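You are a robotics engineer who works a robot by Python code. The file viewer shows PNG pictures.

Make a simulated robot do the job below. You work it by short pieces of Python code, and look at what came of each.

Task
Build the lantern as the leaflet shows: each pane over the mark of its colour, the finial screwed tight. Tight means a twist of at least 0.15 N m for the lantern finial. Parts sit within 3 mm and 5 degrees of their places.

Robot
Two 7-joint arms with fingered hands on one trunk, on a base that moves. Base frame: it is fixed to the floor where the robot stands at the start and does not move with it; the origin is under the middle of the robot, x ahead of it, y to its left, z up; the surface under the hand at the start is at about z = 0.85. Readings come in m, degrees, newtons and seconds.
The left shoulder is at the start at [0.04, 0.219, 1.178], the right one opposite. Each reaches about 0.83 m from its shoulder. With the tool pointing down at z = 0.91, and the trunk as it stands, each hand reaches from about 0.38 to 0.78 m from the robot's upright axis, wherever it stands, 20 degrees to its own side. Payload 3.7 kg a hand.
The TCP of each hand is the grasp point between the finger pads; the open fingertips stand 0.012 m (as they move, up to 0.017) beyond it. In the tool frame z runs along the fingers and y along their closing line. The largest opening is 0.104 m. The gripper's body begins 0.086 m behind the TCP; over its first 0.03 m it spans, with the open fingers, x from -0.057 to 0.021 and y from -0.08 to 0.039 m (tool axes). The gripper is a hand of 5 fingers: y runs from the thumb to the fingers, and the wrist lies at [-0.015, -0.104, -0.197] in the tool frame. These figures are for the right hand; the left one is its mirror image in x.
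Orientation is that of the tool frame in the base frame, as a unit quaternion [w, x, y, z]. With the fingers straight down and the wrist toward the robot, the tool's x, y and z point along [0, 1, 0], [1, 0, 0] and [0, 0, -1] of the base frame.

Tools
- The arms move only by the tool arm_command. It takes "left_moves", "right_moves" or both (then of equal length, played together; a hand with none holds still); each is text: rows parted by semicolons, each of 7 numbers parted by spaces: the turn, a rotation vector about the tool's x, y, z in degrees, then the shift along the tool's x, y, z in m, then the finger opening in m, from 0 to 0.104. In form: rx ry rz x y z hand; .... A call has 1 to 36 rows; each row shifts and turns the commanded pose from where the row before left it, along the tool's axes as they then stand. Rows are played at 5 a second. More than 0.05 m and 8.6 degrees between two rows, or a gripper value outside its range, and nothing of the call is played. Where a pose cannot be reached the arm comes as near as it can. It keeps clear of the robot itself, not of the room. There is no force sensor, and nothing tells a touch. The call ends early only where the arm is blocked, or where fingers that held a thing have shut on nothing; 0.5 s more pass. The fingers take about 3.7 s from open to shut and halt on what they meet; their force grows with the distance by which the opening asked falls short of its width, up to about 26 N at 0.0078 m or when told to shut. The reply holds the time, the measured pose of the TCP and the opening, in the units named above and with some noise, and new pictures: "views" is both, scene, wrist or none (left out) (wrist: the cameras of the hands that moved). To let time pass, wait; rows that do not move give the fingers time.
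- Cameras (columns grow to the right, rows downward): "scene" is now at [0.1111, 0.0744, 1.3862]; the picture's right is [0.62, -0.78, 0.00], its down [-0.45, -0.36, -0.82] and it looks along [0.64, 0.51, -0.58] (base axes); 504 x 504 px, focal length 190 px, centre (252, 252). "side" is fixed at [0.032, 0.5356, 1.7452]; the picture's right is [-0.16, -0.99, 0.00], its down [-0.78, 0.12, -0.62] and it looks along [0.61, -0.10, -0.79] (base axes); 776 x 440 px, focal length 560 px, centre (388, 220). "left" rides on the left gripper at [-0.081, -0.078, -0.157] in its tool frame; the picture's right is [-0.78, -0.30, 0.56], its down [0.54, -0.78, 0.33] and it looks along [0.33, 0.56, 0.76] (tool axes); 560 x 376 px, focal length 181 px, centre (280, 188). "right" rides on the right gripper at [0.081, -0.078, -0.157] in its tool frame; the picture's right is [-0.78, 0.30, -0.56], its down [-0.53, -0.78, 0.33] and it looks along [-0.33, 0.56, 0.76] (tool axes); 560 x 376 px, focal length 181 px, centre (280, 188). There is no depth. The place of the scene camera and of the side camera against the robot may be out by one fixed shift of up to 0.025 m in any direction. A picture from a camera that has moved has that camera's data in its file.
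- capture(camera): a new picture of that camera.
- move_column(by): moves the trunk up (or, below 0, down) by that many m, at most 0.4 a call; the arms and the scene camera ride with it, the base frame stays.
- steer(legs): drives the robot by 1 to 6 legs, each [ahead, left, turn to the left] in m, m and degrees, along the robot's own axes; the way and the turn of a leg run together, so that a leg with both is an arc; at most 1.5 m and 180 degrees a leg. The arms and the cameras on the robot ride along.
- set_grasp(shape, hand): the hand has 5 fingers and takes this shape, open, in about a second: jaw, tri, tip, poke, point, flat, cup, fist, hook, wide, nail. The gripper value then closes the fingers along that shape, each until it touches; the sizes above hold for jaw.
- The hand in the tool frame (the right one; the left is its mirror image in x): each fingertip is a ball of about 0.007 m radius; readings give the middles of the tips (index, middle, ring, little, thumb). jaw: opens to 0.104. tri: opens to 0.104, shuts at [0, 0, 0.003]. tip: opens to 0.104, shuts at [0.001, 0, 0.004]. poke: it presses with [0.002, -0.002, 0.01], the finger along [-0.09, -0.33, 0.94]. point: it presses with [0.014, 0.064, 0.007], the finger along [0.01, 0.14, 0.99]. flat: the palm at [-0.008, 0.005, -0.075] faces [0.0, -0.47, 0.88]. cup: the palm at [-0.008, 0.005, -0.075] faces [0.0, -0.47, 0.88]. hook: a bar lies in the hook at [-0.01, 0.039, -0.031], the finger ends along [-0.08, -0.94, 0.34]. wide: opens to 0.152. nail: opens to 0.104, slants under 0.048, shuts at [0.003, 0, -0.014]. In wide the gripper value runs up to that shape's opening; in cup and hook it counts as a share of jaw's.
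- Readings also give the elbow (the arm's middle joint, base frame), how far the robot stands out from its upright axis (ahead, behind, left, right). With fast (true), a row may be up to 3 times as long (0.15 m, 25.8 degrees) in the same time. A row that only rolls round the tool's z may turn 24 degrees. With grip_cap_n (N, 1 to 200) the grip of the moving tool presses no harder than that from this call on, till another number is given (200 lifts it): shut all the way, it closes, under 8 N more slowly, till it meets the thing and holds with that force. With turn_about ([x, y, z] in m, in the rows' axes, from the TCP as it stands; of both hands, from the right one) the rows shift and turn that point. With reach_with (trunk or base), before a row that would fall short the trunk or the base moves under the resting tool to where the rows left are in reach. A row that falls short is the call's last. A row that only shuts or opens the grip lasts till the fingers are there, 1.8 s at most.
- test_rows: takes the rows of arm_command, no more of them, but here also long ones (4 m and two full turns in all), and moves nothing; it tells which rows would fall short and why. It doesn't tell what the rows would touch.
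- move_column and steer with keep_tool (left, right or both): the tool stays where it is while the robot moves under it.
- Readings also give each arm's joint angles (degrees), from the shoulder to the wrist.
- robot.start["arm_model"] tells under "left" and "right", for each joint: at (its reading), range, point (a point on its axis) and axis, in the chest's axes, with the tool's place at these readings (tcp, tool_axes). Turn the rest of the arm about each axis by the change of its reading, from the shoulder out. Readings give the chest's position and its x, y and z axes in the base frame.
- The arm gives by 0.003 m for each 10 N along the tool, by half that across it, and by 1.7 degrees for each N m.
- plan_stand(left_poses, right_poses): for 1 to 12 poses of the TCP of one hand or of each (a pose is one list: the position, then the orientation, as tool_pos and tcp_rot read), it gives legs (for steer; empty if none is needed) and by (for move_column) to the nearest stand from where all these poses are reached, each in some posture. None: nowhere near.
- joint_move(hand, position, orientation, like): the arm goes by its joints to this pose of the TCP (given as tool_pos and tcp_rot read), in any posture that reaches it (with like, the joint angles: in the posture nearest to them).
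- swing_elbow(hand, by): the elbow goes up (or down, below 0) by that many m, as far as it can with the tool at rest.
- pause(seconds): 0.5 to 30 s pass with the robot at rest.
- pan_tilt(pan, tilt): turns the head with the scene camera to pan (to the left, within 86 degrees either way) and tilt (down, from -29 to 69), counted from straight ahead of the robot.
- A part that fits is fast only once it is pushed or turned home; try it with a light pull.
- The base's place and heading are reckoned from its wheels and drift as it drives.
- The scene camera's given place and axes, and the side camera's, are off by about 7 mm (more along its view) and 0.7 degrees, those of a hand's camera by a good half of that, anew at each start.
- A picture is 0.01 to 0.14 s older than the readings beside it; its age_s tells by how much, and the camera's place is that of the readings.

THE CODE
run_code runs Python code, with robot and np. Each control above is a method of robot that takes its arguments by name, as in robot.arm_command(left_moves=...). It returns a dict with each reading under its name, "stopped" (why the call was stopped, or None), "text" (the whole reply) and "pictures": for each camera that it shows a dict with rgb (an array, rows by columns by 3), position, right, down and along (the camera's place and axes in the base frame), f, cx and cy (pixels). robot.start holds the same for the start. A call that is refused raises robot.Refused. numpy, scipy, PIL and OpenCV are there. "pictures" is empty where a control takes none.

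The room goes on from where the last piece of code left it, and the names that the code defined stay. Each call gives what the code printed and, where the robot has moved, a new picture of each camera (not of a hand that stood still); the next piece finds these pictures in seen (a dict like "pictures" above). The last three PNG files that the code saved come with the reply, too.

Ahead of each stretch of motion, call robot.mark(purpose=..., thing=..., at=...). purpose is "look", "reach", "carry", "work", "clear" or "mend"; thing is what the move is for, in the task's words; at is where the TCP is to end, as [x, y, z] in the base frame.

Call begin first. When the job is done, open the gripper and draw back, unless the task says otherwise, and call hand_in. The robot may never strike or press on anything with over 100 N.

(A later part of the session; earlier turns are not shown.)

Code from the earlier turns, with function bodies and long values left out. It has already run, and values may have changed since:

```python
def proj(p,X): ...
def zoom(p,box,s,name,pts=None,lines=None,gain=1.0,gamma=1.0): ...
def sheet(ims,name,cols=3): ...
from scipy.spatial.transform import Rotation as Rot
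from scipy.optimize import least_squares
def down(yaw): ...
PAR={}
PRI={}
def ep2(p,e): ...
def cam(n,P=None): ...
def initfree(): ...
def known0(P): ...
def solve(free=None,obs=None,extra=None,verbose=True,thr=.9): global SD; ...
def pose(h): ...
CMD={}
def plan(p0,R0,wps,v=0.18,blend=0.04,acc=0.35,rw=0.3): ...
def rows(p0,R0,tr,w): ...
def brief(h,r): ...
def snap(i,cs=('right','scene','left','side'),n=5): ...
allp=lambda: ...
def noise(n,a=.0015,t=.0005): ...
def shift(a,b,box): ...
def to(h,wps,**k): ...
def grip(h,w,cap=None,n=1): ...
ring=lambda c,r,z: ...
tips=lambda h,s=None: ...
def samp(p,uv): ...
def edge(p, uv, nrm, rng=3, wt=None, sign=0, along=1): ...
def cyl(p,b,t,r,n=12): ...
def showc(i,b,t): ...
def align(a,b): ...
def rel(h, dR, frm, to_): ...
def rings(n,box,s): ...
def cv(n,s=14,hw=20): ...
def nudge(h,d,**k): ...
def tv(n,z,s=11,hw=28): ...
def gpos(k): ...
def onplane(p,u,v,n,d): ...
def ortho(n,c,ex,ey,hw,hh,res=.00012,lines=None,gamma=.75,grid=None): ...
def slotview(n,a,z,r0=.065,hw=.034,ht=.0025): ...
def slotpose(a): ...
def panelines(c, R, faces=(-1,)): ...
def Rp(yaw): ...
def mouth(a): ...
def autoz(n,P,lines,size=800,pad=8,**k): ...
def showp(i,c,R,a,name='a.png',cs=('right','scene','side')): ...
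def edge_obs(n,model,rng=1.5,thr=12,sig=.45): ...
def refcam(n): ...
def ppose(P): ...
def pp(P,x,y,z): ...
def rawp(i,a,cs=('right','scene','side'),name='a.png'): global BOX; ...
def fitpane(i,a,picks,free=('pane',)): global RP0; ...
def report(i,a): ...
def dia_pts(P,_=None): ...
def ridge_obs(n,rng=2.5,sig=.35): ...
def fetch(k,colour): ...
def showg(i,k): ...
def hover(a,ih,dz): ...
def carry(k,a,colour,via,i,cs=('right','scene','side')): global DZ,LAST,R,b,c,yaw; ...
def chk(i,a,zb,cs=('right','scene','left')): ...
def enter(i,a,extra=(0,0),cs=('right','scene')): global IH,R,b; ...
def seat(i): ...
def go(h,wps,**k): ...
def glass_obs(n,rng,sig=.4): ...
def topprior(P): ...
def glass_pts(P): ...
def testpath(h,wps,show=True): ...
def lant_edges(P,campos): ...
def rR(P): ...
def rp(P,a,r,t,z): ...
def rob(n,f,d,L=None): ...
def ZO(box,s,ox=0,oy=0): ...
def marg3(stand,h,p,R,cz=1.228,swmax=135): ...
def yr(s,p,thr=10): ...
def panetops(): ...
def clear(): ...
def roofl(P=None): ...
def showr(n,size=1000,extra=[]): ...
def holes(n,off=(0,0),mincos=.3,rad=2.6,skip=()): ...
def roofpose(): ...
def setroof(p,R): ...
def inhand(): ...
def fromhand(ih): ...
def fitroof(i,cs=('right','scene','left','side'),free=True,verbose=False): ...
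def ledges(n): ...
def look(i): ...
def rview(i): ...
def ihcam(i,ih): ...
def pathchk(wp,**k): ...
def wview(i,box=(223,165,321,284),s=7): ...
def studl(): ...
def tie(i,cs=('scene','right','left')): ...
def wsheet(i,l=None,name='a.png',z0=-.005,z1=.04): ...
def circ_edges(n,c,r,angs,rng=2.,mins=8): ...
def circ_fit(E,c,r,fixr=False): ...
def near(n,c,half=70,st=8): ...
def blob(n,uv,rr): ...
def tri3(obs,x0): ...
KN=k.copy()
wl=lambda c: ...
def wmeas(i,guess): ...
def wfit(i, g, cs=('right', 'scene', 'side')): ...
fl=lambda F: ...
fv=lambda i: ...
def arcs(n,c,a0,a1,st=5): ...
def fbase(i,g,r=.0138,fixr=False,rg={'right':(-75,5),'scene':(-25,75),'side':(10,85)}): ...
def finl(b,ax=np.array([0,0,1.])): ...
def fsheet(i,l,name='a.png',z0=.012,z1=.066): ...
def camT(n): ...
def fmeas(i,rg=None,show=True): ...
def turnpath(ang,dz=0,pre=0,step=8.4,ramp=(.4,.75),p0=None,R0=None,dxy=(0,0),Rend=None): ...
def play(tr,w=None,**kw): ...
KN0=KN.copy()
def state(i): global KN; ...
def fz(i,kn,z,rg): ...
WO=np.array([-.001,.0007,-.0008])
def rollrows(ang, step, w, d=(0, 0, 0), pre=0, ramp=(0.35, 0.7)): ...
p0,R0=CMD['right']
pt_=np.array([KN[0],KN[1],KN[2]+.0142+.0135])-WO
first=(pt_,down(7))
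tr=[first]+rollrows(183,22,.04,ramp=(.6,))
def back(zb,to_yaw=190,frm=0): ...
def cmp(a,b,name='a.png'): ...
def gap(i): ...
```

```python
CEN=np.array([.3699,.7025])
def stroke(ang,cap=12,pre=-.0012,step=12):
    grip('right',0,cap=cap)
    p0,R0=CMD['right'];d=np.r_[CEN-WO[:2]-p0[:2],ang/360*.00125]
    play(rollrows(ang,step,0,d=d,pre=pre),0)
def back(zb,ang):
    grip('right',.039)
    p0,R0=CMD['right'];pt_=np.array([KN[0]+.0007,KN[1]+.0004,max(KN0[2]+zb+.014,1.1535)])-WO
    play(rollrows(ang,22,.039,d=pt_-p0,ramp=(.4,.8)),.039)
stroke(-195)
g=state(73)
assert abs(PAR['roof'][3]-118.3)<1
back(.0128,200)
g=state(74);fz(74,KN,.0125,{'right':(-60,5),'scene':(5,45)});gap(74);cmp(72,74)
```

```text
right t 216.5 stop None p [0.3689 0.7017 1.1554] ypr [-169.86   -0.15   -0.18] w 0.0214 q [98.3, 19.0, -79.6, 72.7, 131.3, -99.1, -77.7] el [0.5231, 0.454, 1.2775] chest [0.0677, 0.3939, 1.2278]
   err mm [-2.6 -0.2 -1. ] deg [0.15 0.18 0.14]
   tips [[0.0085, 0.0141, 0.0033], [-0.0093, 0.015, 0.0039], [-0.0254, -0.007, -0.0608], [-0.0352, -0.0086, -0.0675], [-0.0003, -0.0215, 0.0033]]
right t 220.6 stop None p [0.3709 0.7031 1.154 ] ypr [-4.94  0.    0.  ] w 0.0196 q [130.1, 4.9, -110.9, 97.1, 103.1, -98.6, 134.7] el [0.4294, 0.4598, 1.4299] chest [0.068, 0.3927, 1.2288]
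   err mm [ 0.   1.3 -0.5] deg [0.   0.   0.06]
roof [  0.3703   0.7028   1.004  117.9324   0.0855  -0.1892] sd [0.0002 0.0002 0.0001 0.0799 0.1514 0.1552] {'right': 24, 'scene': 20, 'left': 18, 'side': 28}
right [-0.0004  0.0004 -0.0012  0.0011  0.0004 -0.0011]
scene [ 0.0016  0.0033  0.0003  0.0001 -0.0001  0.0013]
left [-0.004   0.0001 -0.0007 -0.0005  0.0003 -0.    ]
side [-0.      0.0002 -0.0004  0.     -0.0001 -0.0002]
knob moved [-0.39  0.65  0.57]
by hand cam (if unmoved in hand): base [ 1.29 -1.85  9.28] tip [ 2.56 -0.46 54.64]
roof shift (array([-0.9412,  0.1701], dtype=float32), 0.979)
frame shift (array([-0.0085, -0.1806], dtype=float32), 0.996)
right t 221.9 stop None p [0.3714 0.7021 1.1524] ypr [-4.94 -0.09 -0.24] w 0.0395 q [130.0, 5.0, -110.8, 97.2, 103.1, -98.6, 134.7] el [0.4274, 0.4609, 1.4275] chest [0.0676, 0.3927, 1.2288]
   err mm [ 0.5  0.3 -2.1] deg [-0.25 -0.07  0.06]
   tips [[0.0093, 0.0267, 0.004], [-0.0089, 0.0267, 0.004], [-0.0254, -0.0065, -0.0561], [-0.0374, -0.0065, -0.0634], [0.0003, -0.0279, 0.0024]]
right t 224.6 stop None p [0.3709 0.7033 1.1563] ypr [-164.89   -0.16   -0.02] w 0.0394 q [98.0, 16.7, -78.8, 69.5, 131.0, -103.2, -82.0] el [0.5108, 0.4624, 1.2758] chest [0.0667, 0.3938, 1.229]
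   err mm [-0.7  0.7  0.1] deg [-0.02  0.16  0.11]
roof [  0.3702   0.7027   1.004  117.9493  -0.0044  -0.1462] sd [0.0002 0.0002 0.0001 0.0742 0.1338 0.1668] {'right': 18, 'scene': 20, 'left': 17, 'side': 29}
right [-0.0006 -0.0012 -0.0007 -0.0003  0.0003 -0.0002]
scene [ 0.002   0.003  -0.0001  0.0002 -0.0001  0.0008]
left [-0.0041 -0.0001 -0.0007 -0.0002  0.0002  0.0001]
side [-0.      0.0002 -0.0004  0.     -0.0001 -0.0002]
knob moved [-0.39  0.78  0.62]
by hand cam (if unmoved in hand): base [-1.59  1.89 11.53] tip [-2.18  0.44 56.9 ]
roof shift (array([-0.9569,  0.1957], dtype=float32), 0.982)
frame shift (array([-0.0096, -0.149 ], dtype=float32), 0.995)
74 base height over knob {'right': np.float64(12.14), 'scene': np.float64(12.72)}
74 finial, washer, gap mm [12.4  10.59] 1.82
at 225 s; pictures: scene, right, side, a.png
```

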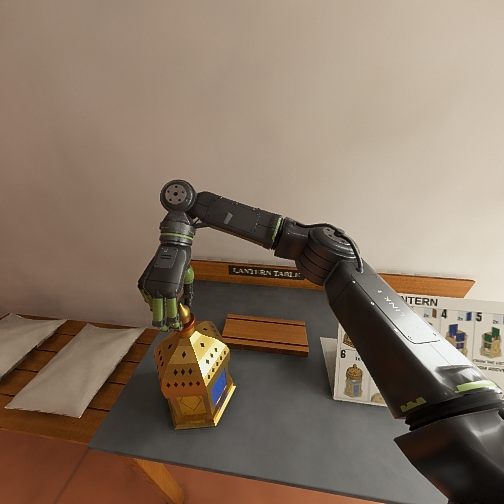

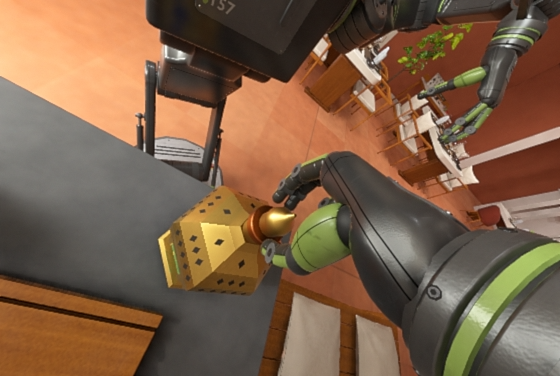

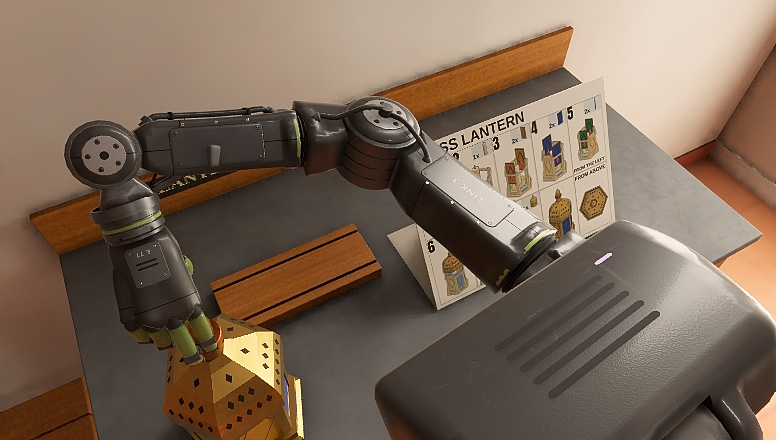

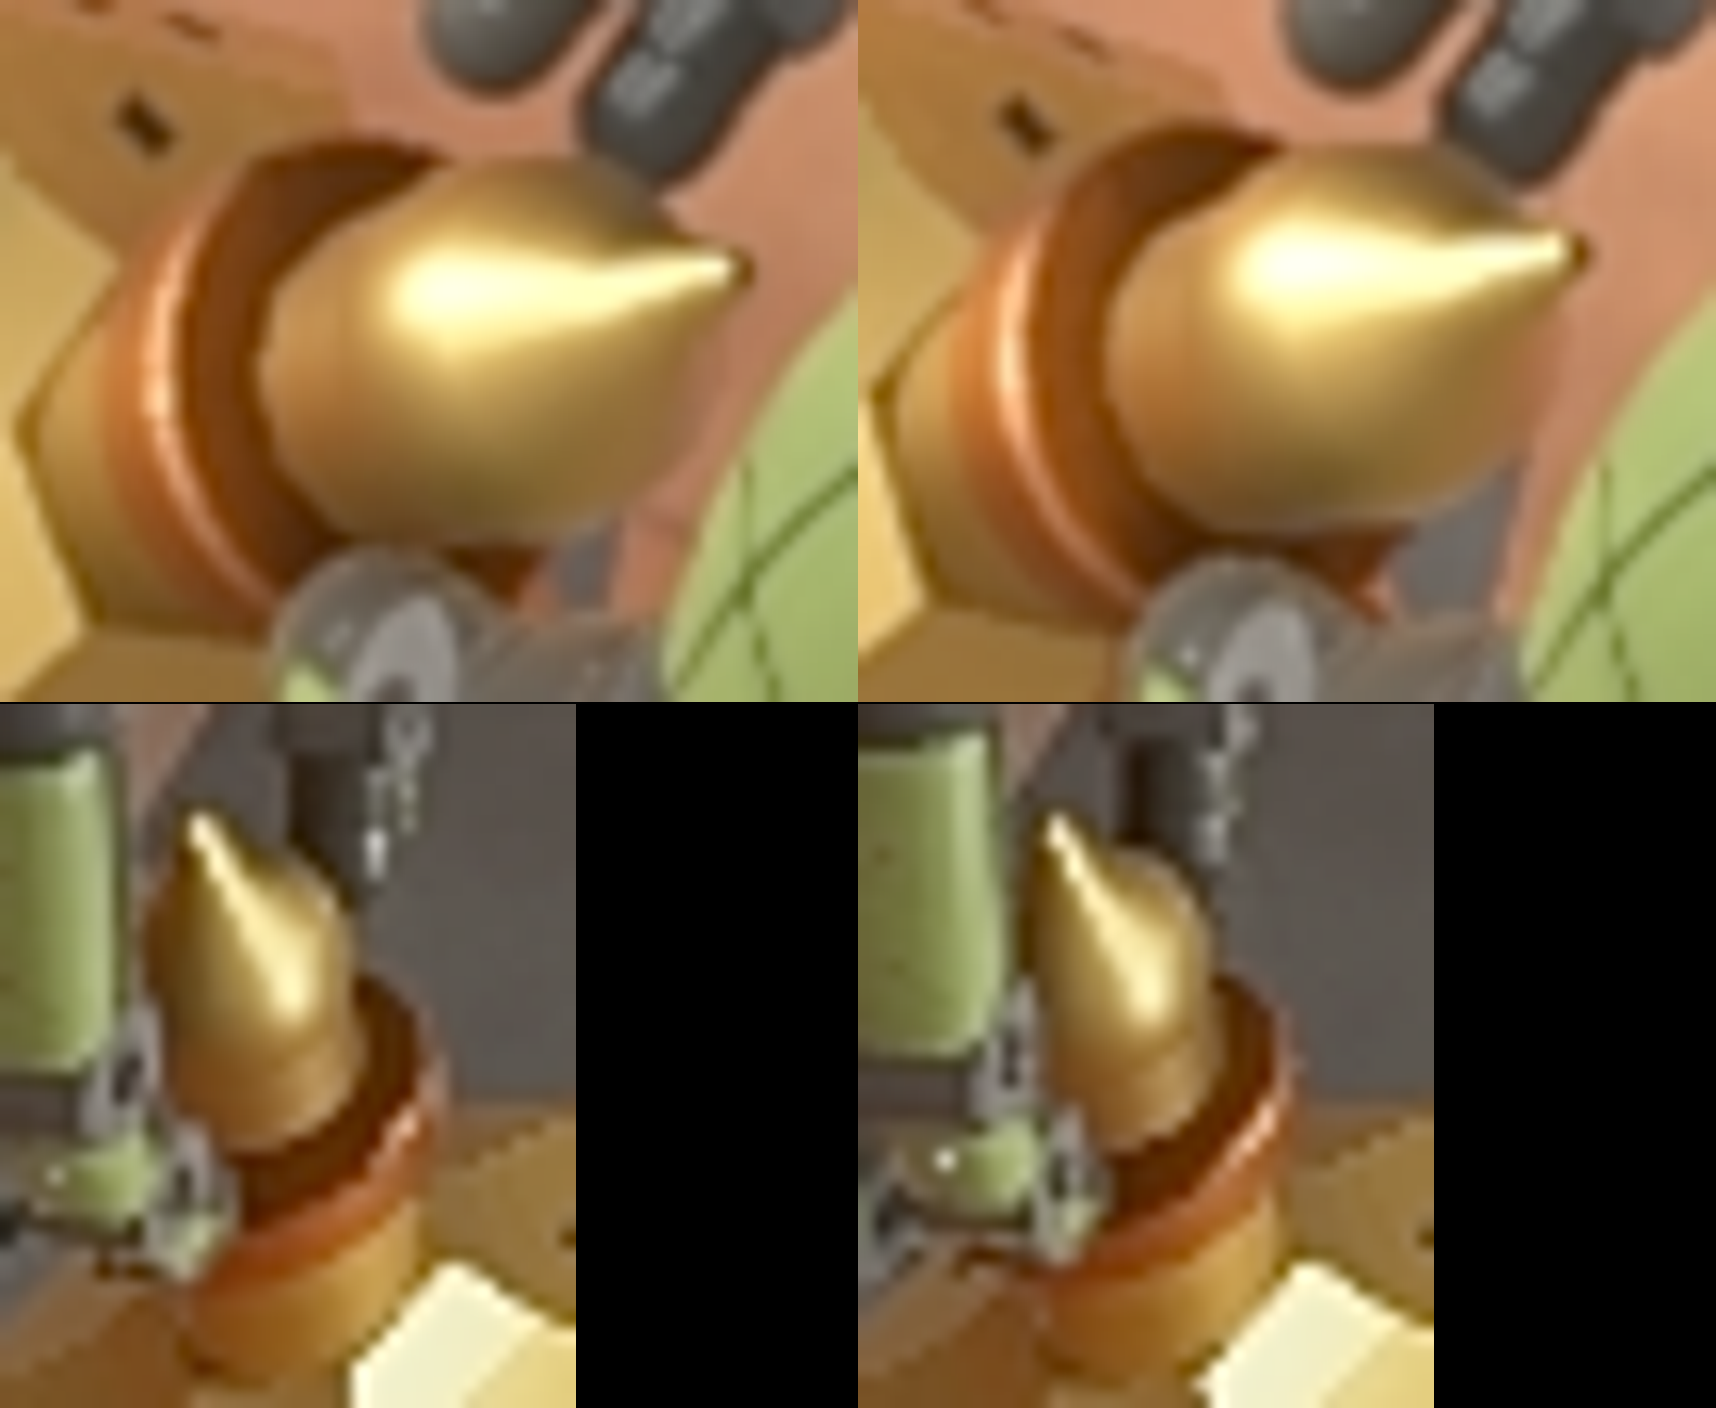

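```python
NI=[75]
def st():
    i=NI[0];NI[0]+=1;state(i);return i
def stroke(angs,cap=8,pre=-.0010,step=12):
    grip('right',0,cap=cap);y0=PAR['roof'][3];tot=sum(angs)
    dxy=CEN-WO[:2]-CMD['right'][0][:2]
    for k,a in enumerate(angs):
        play(rollrows(a,step,0,d=np.r_[dxy*a/tot,a/360*.00125],pre=pre if k==0 else 0,ramp=(.5,)),0)
        i=st()
        if abs(PAR['roof'][3]-y0)>.7: print('ROOF TURNED after segment',k);return False
    return True
if stroke([-100,-100]):
    back(.012,200)
    i=st();fz(i,KN,.012,{'right':(-60,5),'scene':(5,45)});gap(i);cmp(74,i)
else: rview(NI[0]-1)
```

```text
right t 226.1 stop None p [0.3713 0.7033 1.1558] ypr [-165.05   -0.04    0.32] w 0.0213 q [98.1, 16.7, -78.9, 69.6, 130.9, -103.1, -81.8] el [0.5108, 0.4624, 1.2758] chest [0.0672, 0.3936, 1.229]
   err mm [-0.3  0.7 -0.4] deg [-0.32 -0.04 -0.05]
   tips [[0.0091, 0.0173, 0.0043], [-0.0081, 0.0158, 0.0036], [-0.0253, -0.0072, -0.0602], [-0.0362, -0.0077, -0.0651], [0.0, -0.0197, 0.0034]]
right t 228.5 stop None p [0.3713 0.7037 1.1543] ypr [94.81 -0.13  0.45] w 0.0207 q [118.6, 36.5, -99.8, 113.4, 93.6, -56.2, 35.8] el [0.5449, 0.3447, 1.3541] chest [0.0669, 0.3923, 1.23]
   err mm [ 0.1  1.5 -0.5] deg [ 0.09  0.46 -0.19]
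roof [  0.37     0.7031   1.004  118.098    0.0902  -0.1668] sd [0.0002 0.0002 0.0001 0.0863 0.1529 0.166 ] {'right': 16, 'scene': 20, 'left': 18, 'side': 29}
right [ 0.0003  0.0002  0.0002  0.0002 -0.0002 -0.0003]
scene [ 0.0023  0.0029 -0.0004  0.0003 -0.0001  0.0008]
left [-0.0032 -0.0004 -0.0001 -0.0003  0.0003  0.0001]
side [-0.      0.0002 -0.0004  0.     -0.0001 -0.0002]
knob moved [-0.62  0.93  0.59]
by hand cam (if unmoved in hand): base [2.49 0.66 9.74] tip [ 1.34  1.57 55.12]
roof shift (array([-1.0759,  0.3848], dtype=float32), 0.953)
frame shift (array([ 0.0123, -0.0948], dtype=float32), 0.996)
right t 230.7 stop None p [0.3714 0.7029 1.1536] ypr [-4.62  0.01  0.32] w 0.021 q [129.6, 5.3, -110.1, 97.6, 102.2, -99.0, 135.2] el [0.4332, 0.4604, 1.4263] chest [0.0671, 0.3932, 1.2281]
   err mm [ 0.5  1.1 -0.9] deg [ 0.32 -0.01  0.38]
roof [  0.3701   0.7038   1.004  118.3157   0.0902  -0.0692] sd [0.0002 0.0002 0.0001 0.0787 0.1565 0.1514] {'right': 22, 'scene': 20, 'left': 18, 'side': 28}
right [ 0.0001  0.     -0.0001  0.0002  0.     -0.0002]
scene [ 0.0017  0.0038  0.0007  0.0001 -0.0001  0.001 ]
left [-0.004   0.0003 -0.0008 -0.0003  0.0002 -0.    ]
side [-0.      0.0002 -0.0004  0.     -0.0001 -0.0002]
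knob moved [-0.36  1.62  0.6 ]
by hand cam (if unmoved in hand): base [ 0.23 -2.98  9.7 ] tip [ 1.36 -1.94 55.08]
roof shift (array([-1.4786,  0.3297], dtype=float32), 0.953)
frame shift (array([-0.0005, -0.1457], dtype=float32), 0.995)
right t 232.0 stop None p [0.3712 0.703  1.1538] ypr [-5.11 -0.07  0.25] w 0.0395 q [129.5, 5.1, -110.2, 97.3, 102.5, -99.3, 135.4] el [0.4298, 0.4605, 1.4255] chest [0.0671, 0.3932, 1.2281]
   err mm [ 0.3  1.2 -0.7] deg [ 0.24 -0.09 -0.11]
   tips [[0.0092, 0.0262, 0.0039], [-0.0082, 0.0273, 0.0038], [-0.0245, -0.0057, -0.0578], [-0.0357, -0.0076, -0.0633], [-0.0001, -0.0282, 0.0023]]
right t 234.8 stop None p [0.3693 0.704  1.1557] ypr [-164.89   -0.07   -0.09] w 0.0394 q [97.8, 16.8, -78.7, 69.7, 130.7, -102.8, -82.2] el [0.5132, 0.463, 1.2767] chest [0.0682, 0.3928, 1.229]
   err mm [-2.3  0.4  0.3] deg [0.07 0.09 0.11]
roof [  0.37     0.7037   1.004  118.3378  -0.1039   0.0013] sd [0.0002 0.0002 0.0001 0.0737 0.1328 0.1643] {'right': 18, 'scene': 20, 'left': 18, 'side': 29}
right [-0.0009 -0.0001 -0.0007  0.0001  0.0005 -0.0001]
scene [ 0.0017  0.0032  0.0004  0.0001 -0.0001  0.0012]
left [-0.0035 -0.0006 -0.0001 -0.0002  0.0002  0.0002]
side [-0.      0.0002 -0.0004  0.     -0.0001 -0.0002]
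knob moved [-0.24  2.    0.62]
by hand cam (if unmoved in hand): base [-1.26  1.77 10.61] tip [-1.74  0.04 55.98]
roof shift (array([-1.5341,  0.3037], dtype=float32), 0.975)
frame shift (array([-0.0035, -0.1604], dtype=float32), 0.995)
77 base height over knob {'right': np.float64(11.46), 'scene': np.float64(11.76)}
77 finial, washer, gap mm [11.82  9.66] 2.16
at 235 s; pictures: scene, side, a.png
```

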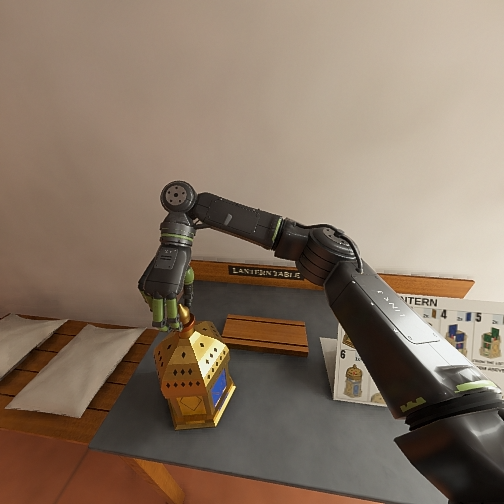

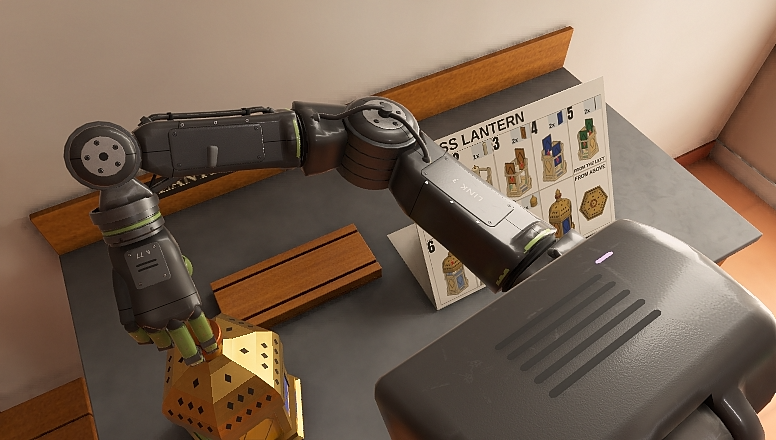

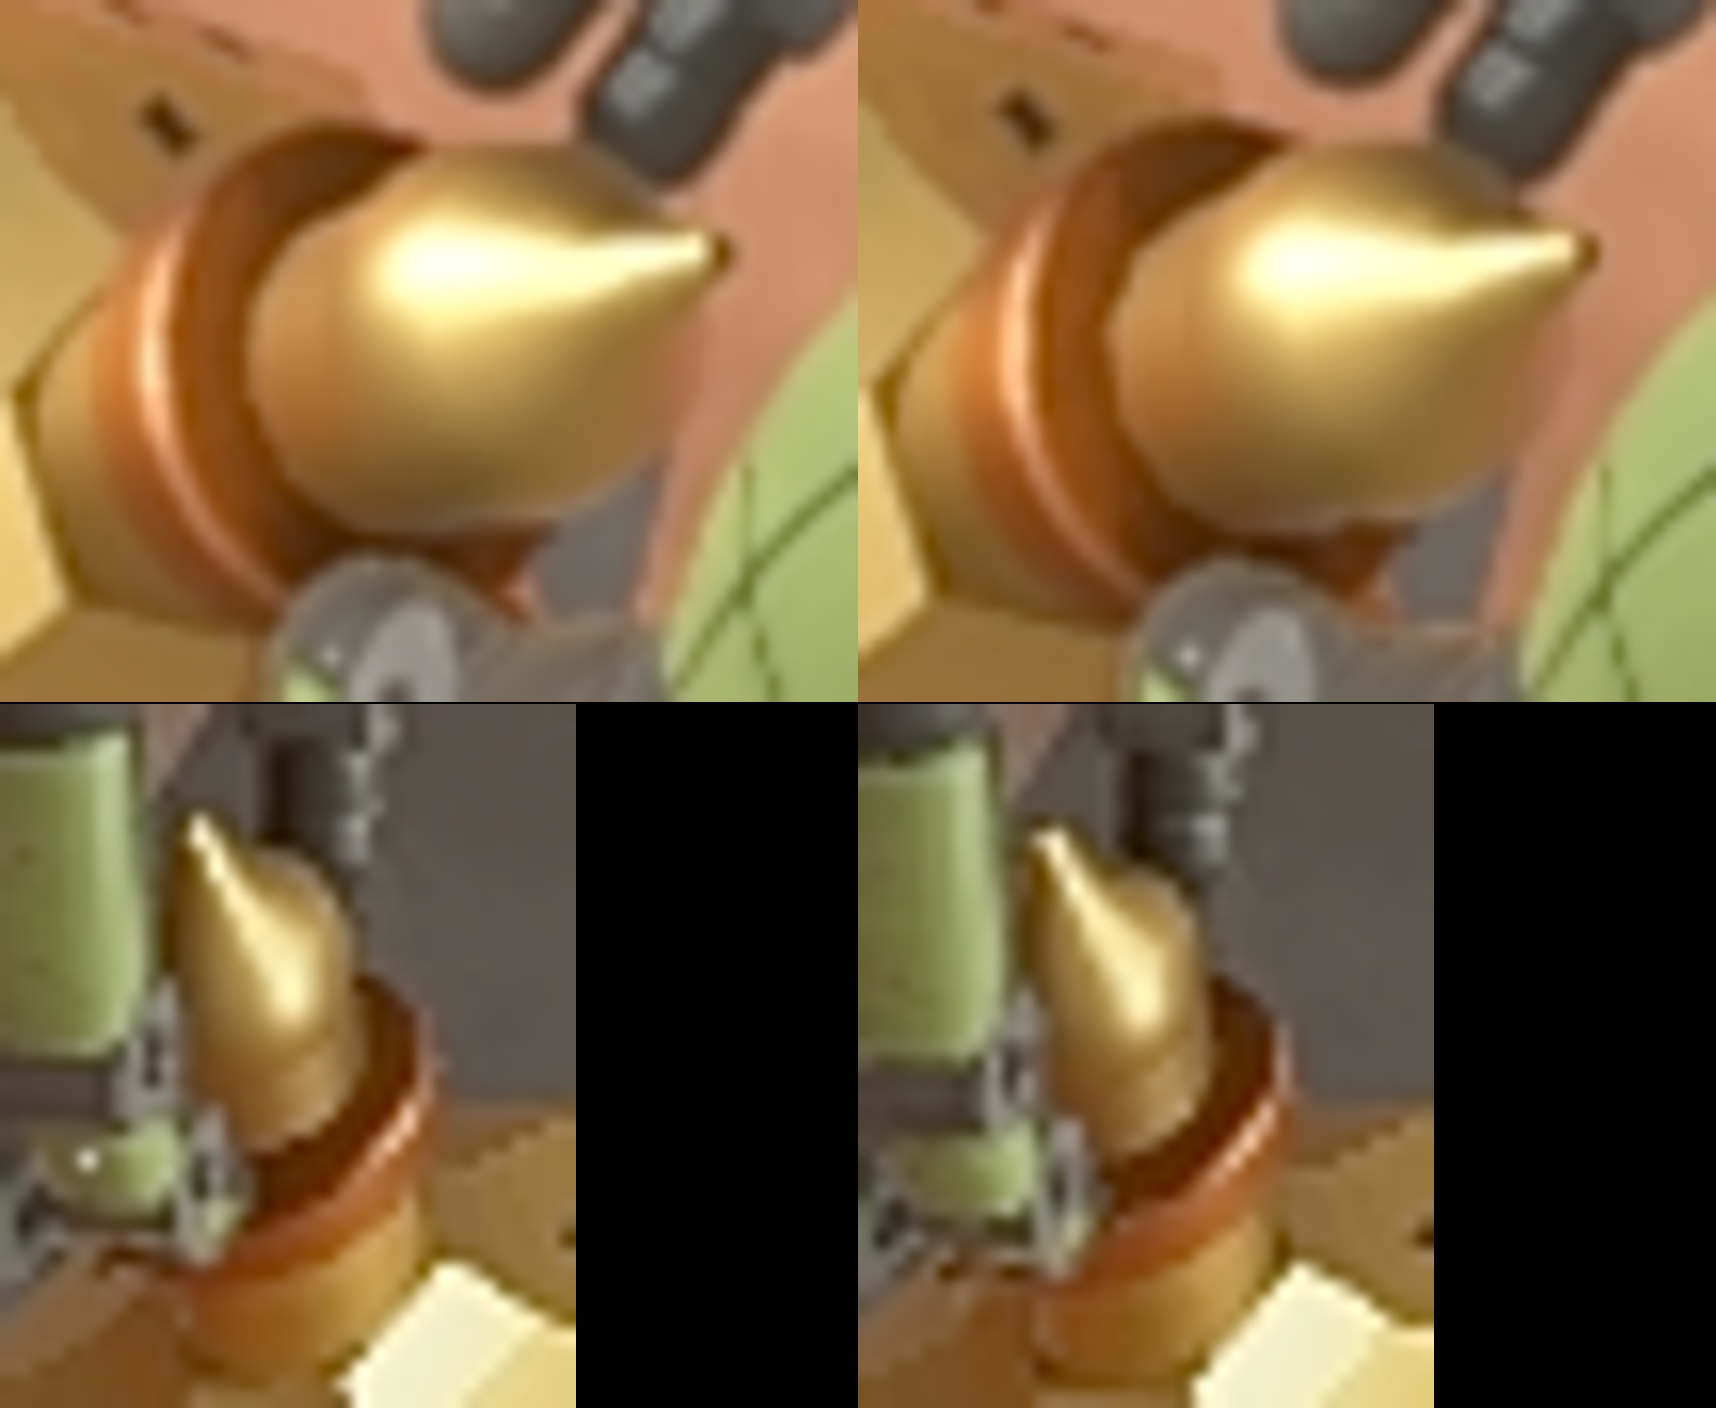

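```python
CEN=np.array([.3699,.7014])
if stroke([-70,-65,-65]):
    back(.0112,200)
    i=st();fz(i,KN,.011,{'right':(-60,5),'scene':(5,45)});gap(i);cmp(77,i)
else: rview(NI[0]-1)
```

```text
right t 236.3 stop None p [0.3691 0.7042 1.1558] ypr [-165.05   -0.16   -0.02] w 0.0189 q [97.8, 16.7, -78.7, 69.5, 130.7, -102.9, -82.2] el [0.5141, 0.4655, 1.2769] chest [0.0679, 0.3926, 1.229]
   err mm [-2.5  0.6  0.4] deg [-0.02  0.16 -0.05]
   tips [[0.0102, 0.0155, 0.0049], [-0.009, 0.016, 0.0034], [-0.0264, -0.007, -0.0595], [-0.0356, -0.0073, -0.0651], [0.0001, -0.0194, 0.003]]
right t 238.3 stop None p [0.3703 0.7041 1.1552] ypr [125.17   0.01   0.36] w 0.0199 q [108.4, 36.8, -90.4, 103.0, 113.0, -60.3, -9.9] el [0.5579, 0.3562, 1.3102] chest [0.0684, 0.3941, 1.2283]
   err mm [-1.   1.5  1.1] deg [-0.21  0.29  0.17]
roof [  0.3703   0.7028   1.004  117.924    0.0621  -0.1176] sd [0.0002 0.0002 0.0001 0.0798 0.1452 0.1583] {'right': 20, 'scene': 20, 'left': 17, 'side': 29}
right [ 0.0009 -0.001   0.0003 -0.0005 -0.0006 -0.0003]
scene [ 0.0019  0.003   0.0001  0.0002 -0.0001  0.001 ]
left [-0.0028  0.0002 -0.0005 -0.0003  0.0002 -0.    ]
side [-0.      0.0002 -0.0004  0.     -0.0001 -0.0002]
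knob moved [-0.29  0.67  0.59]
by hand cam (if unmoved in hand): base [1.01 2.01 9.91] tip [-0.5   2.19 55.29]
roof shift (array([-0.9434,  0.1662], dtype=float32), 0.982)
frame shift (array([-0.0118, -0.1078], dtype=float32), 0.996)
right t 240.1 stop None p [0.3712 0.7028 1.1549] ypr [60.2  -0.05  0.25] w 0.0196 q [126.1, 27.9, -104.4, 117.1, 82.8, -70.4, 81.6] el [0.5139, 0.37, 1.3962] chest [0.0681, 0.3944, 1.2283]
   err mm [0.1 1.2 1. ] deg [0.17 0.19 0.2 ]
roof [  0.3703   0.7027   1.004  117.9315   0.0634  -0.1312] sd [0.0002 0.0002 0.0001 0.0817 0.1496 0.1632] {'right': 21, 'scene': 20, 'left': 17, 'side': 27}
right [-0.0007 -0.001  -0.0001 -0.0008  0.0004 -0.0002]
scene [ 0.0016  0.0032  0.0003  0.0002 -0.0001  0.0012]
left [-0.0026 -0.0002 -0.0003 -0.0003  0.0002  0.    ]
side [-0.      0.0002 -0.0004  0.     -0.0001 -0.0002]
knob moved [-0.32  0.64  0.61]
by hand cam (if unmoved in hand): base [ 2.67 -0.97  9.71] tip [ 2.24  0.58 55.08]
roof shift (array([-0.9564,  0.1519], dtype=float32), 0.978)
frame shift (array([ 0.0028, -0.1539], dtype=float32), 0.996)
right t 241.8 stop None p [0.3709 0.7018 1.1544] ypr [-5.03 -0.16  0.01] w 0.0202 q [129.7, 5.2, -110.2, 97.6, 102.6, -99.3, 135.5] el [0.4325, 0.4606, 1.4282] chest [0.0674, 0.3926, 1.2288]
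   err mm [0.  1.1 0.7] deg [-0.01 -0.16 -0.03]
roof [  0.3699   0.7031   1.004  118.1354   0.1299  -0.0898] sd [0.0002 0.0002 0.0001 0.0768 0.1497 0.1488] {'right': 23, 'scene': 20, 'left': 18, 'side': 28}
right [-0.0009 -0.      0.0001  0.      0.001  -0.    ]
scene [ 0.0016  0.0032  0.0003  0.0002 -0.0001  0.0014]
left [-0.0054 -0.0001 -0.0006 -0.0004  0.0003 -0.    ]
side [-0.      0.0002 -0.0004  0.     -0.0001 -0.0002]
knob moved [-0.54  0.84  0.6 ]
by hand cam (if unmoved in hand): base [ 0.42 -3.12  9.49] tip [ 1.46 -1.87 54.86]
roof shift (array([-1.0516,  0.3871], dtype=float32), 0.96)
frame shift (array([ 0.0201, -0.0523], dtype=float32), 0.997)
right t 243.1 stop None p [0.3695 0.7021 1.155 ] ypr [-4.94 -0.17 -0.15] w 0.0401 q [129.6, 5.1, -110.2, 97.6, 102.6, -99.2, 135.4] el [0.4325, 0.4606, 1.4282] chest [0.067, 0.3925, 1.2288]
   err mm [-1.4  1.4  1.3] deg [-0.17 -0.15  0.06]
   tips [[0.008, 0.0273, 0.0034], [-0.0082, 0.0265, 0.0042], [-0.0248, -0.007, -0.0584], [-0.0371, -0.0066, -0.0641], [-0.0003, -0.0279, 0.0026]]
right t 245.9 stop None p [0.3707 0.7035 1.1557] ypr [-164.73    0.02   -0.16] w 0.0398 q [98.2, 17.0, -79.1, 70.1, 131.1, -102.7, -82.1] el [0.5129, 0.4643, 1.2748] chest [0.0676, 0.3927, 1.2291]
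   err mm [-0.7  0.7  1.1] deg [0.16 0.02 0.27]
roof [  0.37     0.703    1.004  118.1048   0.0676  -0.1231] sd [0.0002 0.0002 0.0001 0.077  0.1387 0.1678] {'right': 18, 'scene': 20, 'left': 18, 'side': 29}
right [ 0.0001  0.0012 -0.001   0.0007  0.0001  0.0008]
scene [ 0.0017  0.003   0.0003  0.0002 -0.0001  0.0012]
left [-0.0056 -0.0001 -0.0006 -0.0005  0.0003  0.    ]
side [-0.      0.0002 -0.0004  0.     -0.0001 -0.0002]
knob moved [-0.58  0.91  0.61]
by hand cam (if unmoved in hand): base [-1.25  1.34 11.76] tip [-1.79 -0.52 57.12]
roof shift (array([-1.0787,  0.3924], dtype=float32), 0.962)
frame shift (array([ 0.0031, -0.0253], dtype=float32), 0.997)
81 base height over knob {'right': np.float64(10.76), 'scene': np.float64(11.28)}
81 finial, washer, gap mm [10.97  9.69] 1.29
at 246 s; pictures: scene, side, a.png
```

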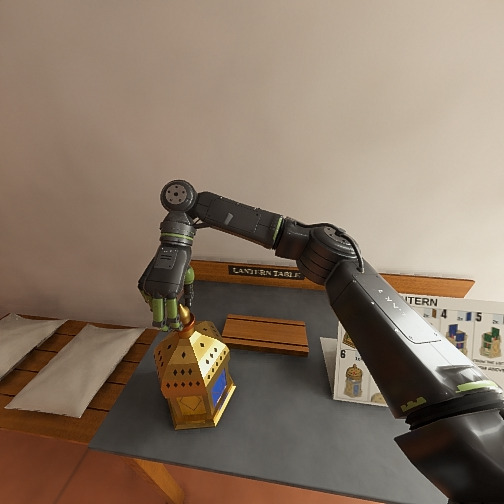

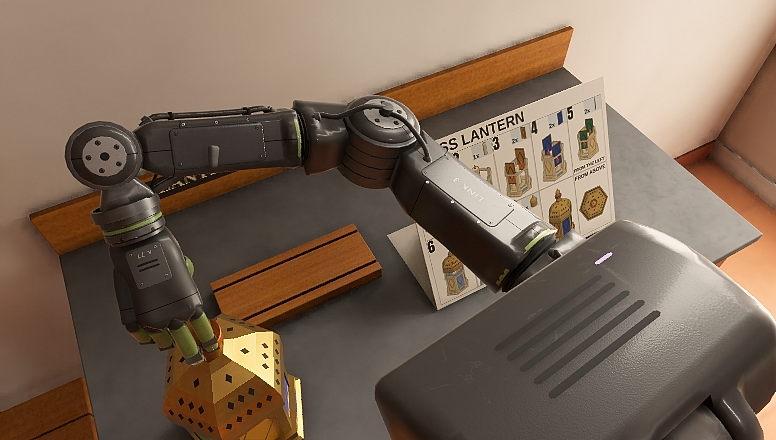

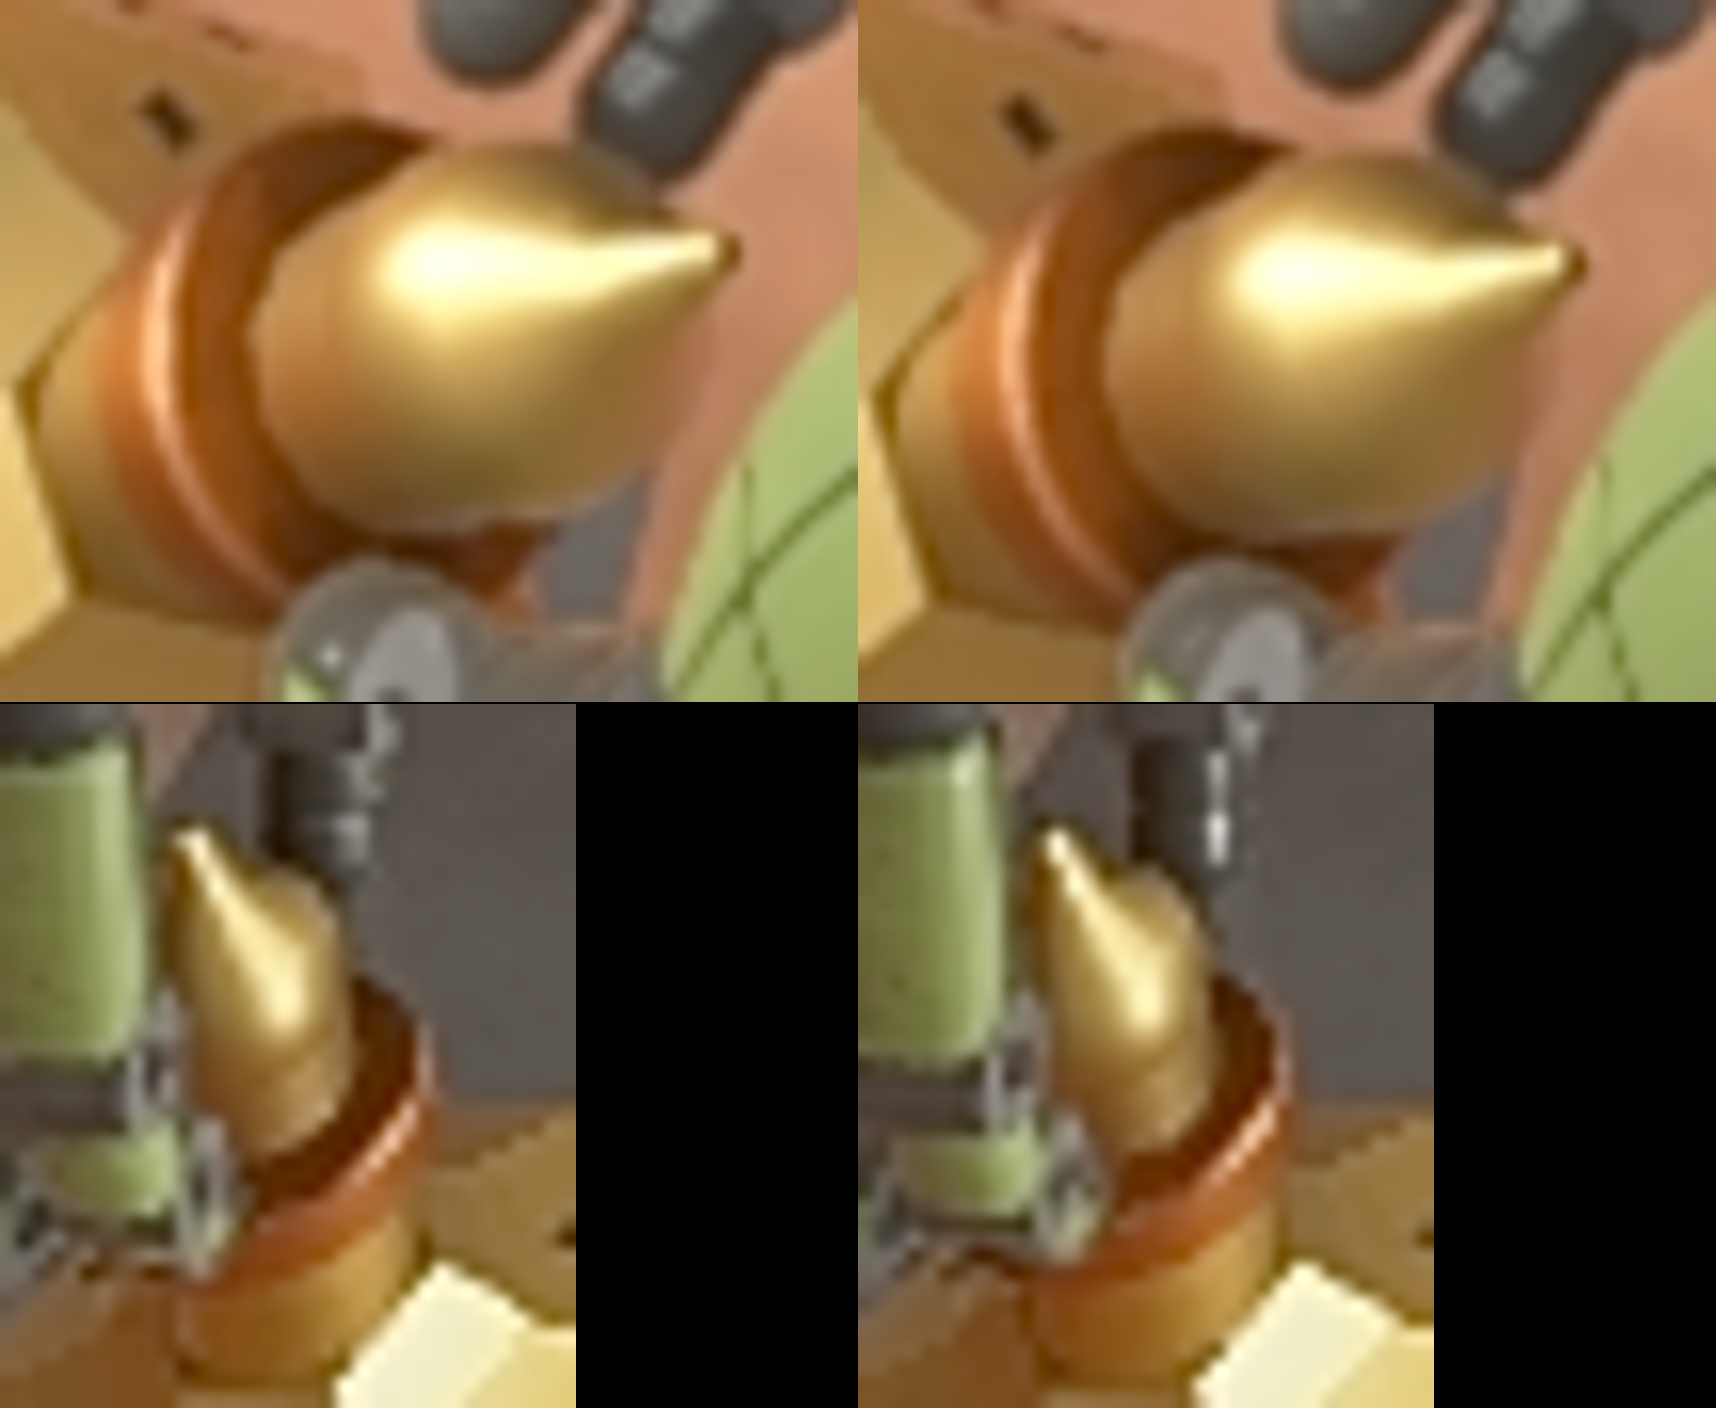

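```python
if stroke([-50,-50,-50,-50]):
    back(.0108,200)
    i=st();fz(i,KN,.0105,{'right':(-60,5),'scene':(5,45)});gap(i);cmp(81,i)
else: rview(NI[0]-1)
```

```text
right t 247.4 stop None p [0.3699 0.7043 1.1551] ypr [-164.73   -0.07   -0.09] w 0.0221 q [98.2, 16.8, -79.1, 69.7, 131.0, -102.8, -82.2] el [0.516, 0.4653, 1.2784] chest [0.0675, 0.3926, 1.2291]
   err mm [-1.5  1.5  0.5] deg [0.07 0.09 0.27]
   tips [[0.0087, 0.0168, 0.0039], [-0.0088, 0.0168, 0.0043], [-0.0251, -0.0068, -0.0598], [-0.0356, -0.0072, -0.0663], [0.0, -0.0192, 0.0033]]
right t 249.0 stop None p [0.3702 0.7032 1.1552] ypr [144.92   0.05   0.15] w 0.022 q [101.9, 33.1, -83.8, 94.1, 121.4, -70.6, -34.2] el [0.5544, 0.3819, 1.2913] chest [0.0676, 0.3929, 1.2294]
   err mm [-1.1  0.9  1.8] deg [-0.15  0.05 -0.08]
roof [  0.3701   0.7031   1.004  117.9611   0.0829  -0.0558] sd [0.0002 0.0002 0.0001 0.0799 0.1418 0.1592] {'right': 22, 'scene': 20, 'left': 18, 'side': 29}
right [ 0.0016  0.0007 -0.0001  0.0002 -0.0009  0.0004]
scene [ 0.0017  0.0032  0.0003  0.0002 -0.0001  0.0011]
left [-0.0052  0.     -0.0006 -0.0005  0.0003 -0.    ]
side [-0.      0.0002 -0.0004  0.     -0.0001 -0.0002]
knob moved [-0.27  0.92  0.59]
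by hand cam (if unmoved in hand): base [0.4  1.49 9.98] tip [-1.16  1.09 55.36]
roof shift (array([-1.2059,  0.2556], dtype=float32), 0.97)
frame shift (array([0.0341, 0.0472], dtype=float32), 0.997)
right t 250.5 stop None p [0.3709 0.7038 1.1549] ypr [94.81 -0.24  0.33] w 0.0218 q [118.1, 36.9, -99.1, 113.8, 93.1, -56.6, 36.0] el [0.5477, 0.3438, 1.3552] chest [0.0679, 0.3927, 1.2293]
   err mm [-0.3  2.   1.7] deg [ 0.21  0.35 -0.19]
roof [  0.3702   0.7028   1.004  117.873   -0.0242  -0.1197] sd [0.0002 0.0002 0.0001 0.087  0.1571 0.1687] {'right': 16, 'scene': 20, 'left': 17, 'side': 29}
right [ 0.0001 -0.001  -0.0001 -0.0007  0.0001  0.0001]
scene [ 0.0015  0.0033  0.0005  0.0001 -0.0001  0.0012]
left [-0.005  -0.001   0.     -0.0007  0.0006  0.0001]
side [-0.      0.0002 -0.0004  0.     -0.0001 -0.0002]
knob moved [-0.33  0.86  0.61]
by hand cam (if unmoved in hand): base [ 2.14  0.26 10.3 ] tip [ 0.98  1.07 55.68]
roof shift (array([-1.0684,  0.2416], dtype=float32), 0.971)
frame shift (array([0.0653, 0.0058], dtype=float32), 0.996)
right t 251.9 stop None p [0.3701 0.7014 1.1549] ypr [45.33 -0.02  0.26] w 0.0218 q [127.1, 22.7, -104.8, 115.4, 83.6, -78.8, 96.9] el [0.5006, 0.3958, 1.4061] chest [0.0667, 0.3934, 1.2285]
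   err mm [-0.9  0.2  1.8] deg [0.19 0.17 0.33]
roof [  0.3701   0.7027   1.004  117.8629  -0.0106  -0.0498] sd [0.0002 0.0002 0.0001 0.0785 0.1452 0.1588] {'right': 25, 'scene': 20, 'left': 17, 'side': 28}
right [-0.0003 -0.001  -0.0002 -0.0007  0.0007  0.0006]
scene [ 0.0021  0.0032  0.0001  0.0002 -0.0001  0.0009]
left [-0.0049 -0.0009 -0.     -0.0007  0.0005  0.    ]
side [-0.      0.0002 -0.0004  0.     -0.0001 -0.0002]
knob moved [-0.26  0.8   0.63]
by hand cam (if unmoved in hand): base [ 1.91 -1.68 10.51] tip [ 1.78 -0.15 55.88]
roof shift (array([-1.0889,  0.1962], dtype=float32), 0.969)
frame shift (array([ 0.033 , -0.0495], dtype=float32), 0.997)
right t 253.6 stop None p [0.3699 0.7009 1.1544] ypr [-5.03 -0.24  0.09] w 0.022 q [129.1, 5.6, -109.5, 97.8, 102.0, -100.0, 135.7] el [0.435, 0.4623, 1.4243] chest [0.0682, 0.3937, 1.2289]
   err mm [-1.   0.2  1.5] deg [ 0.07 -0.25 -0.03]
roof [  0.3704   0.7026   1.004  117.8133   0.1061  -0.1307] sd [0.0002 0.0002 0.0001 0.0758 0.1497 0.1504] {'right': 23, 'scene': 20, 'left': 17, 'side': 28}
right [-0.0004  0.0004 -0.0006  0.0001  0.0008  0.0002]
scene [ 0.002   0.0031 -0.0002  0.0002 -0.0002  0.0009]
left [-0.0057 -0.0004 -0.0003 -0.0008  0.0005 -0.    ]
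side [-0.      0.0002 -0.0004  0.     -0.0001 -0.0002]
knob moved [-0.15  0.41  0.6 ]
by hand cam (if unmoved in hand): base [ 0.59 -2.59  9.72] tip [ 1.66 -1.37 55.1 ]
roof shift (array([-0.8974,  0.0062], dtype=float32), 0.98)
frame shift (array([ 0.0403, -0.0205], dtype=float32), 0.997)
right t 254.9 stop None p [0.3702 0.6997 1.1546] ypr [-5.03 -0.08 -0.08] w 0.04 q [128.9, 5.6, -109.5, 97.6, 102.1, -100.0, 135.4] el [0.4334, 0.4657, 1.4235] chest [0.0663, 0.3929, 1.2281]
   err mm [-0.7 -1.   1.7] deg [-0.08 -0.08 -0.03]
   tips [[0.0099, 0.0278, 0.0041], [-0.0085, 0.0259, 0.0041], [-0.0254, -0.0061, -0.0567], [-0.0347, -0.0086, -0.0641], [-0.0001, -0.0264, 0.0034]]
right t 257.6 stop None p [0.3713 0.7032 1.1559] ypr [-164.73   -0.27    0.21] w 0.04 q [98.1, 16.8, -79.1, 69.5, 131.1, -103.1, -82.2] el [0.5153, 0.4648, 1.2767] chest [0.0668, 0.3929, 1.2279]
   err mm [-0.5  0.8  1.6] deg [-0.27  0.21  0.27]
roof [  0.3704   0.7026   1.004  117.8433   0.0413  -0.1393] sd [0.0002 0.0002 0.0001 0.0737 0.1333 0.1669] {'right': 18, 'scene': 20, 'left': 18, 'side': 29}
right [-0.001   0.0014 -0.0005  0.0005  0.0008  0.0007]
scene [ 0.0019  0.0029 -0.0001  0.0002 -0.0001  0.0011]
left [-0.0041  0.     -0.0005 -0.0003  0.0003 -0.    ]
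side [-0.      0.0002 -0.0004  0.     -0.0001 -0.0002]
knob moved [-0.21  0.57  0.62]
by hand cam (if unmoved in hand): base [-0.71  1.51 11.24] tip [-1.2  -0.03 56.61]
roof shift (array([-0.9256,  0.0737], dtype=float32), 0.983)
frame shift (array([ 0.004 , -0.0173], dtype=float32), 0.997)
86 base height over knob {'right': np.float64(10.21), 'scene': np.float64(10.76)}
86 finial, washer, gap mm [10.5   9.66] 0.84
at 258 s; pictures: scene, side, a.png
```

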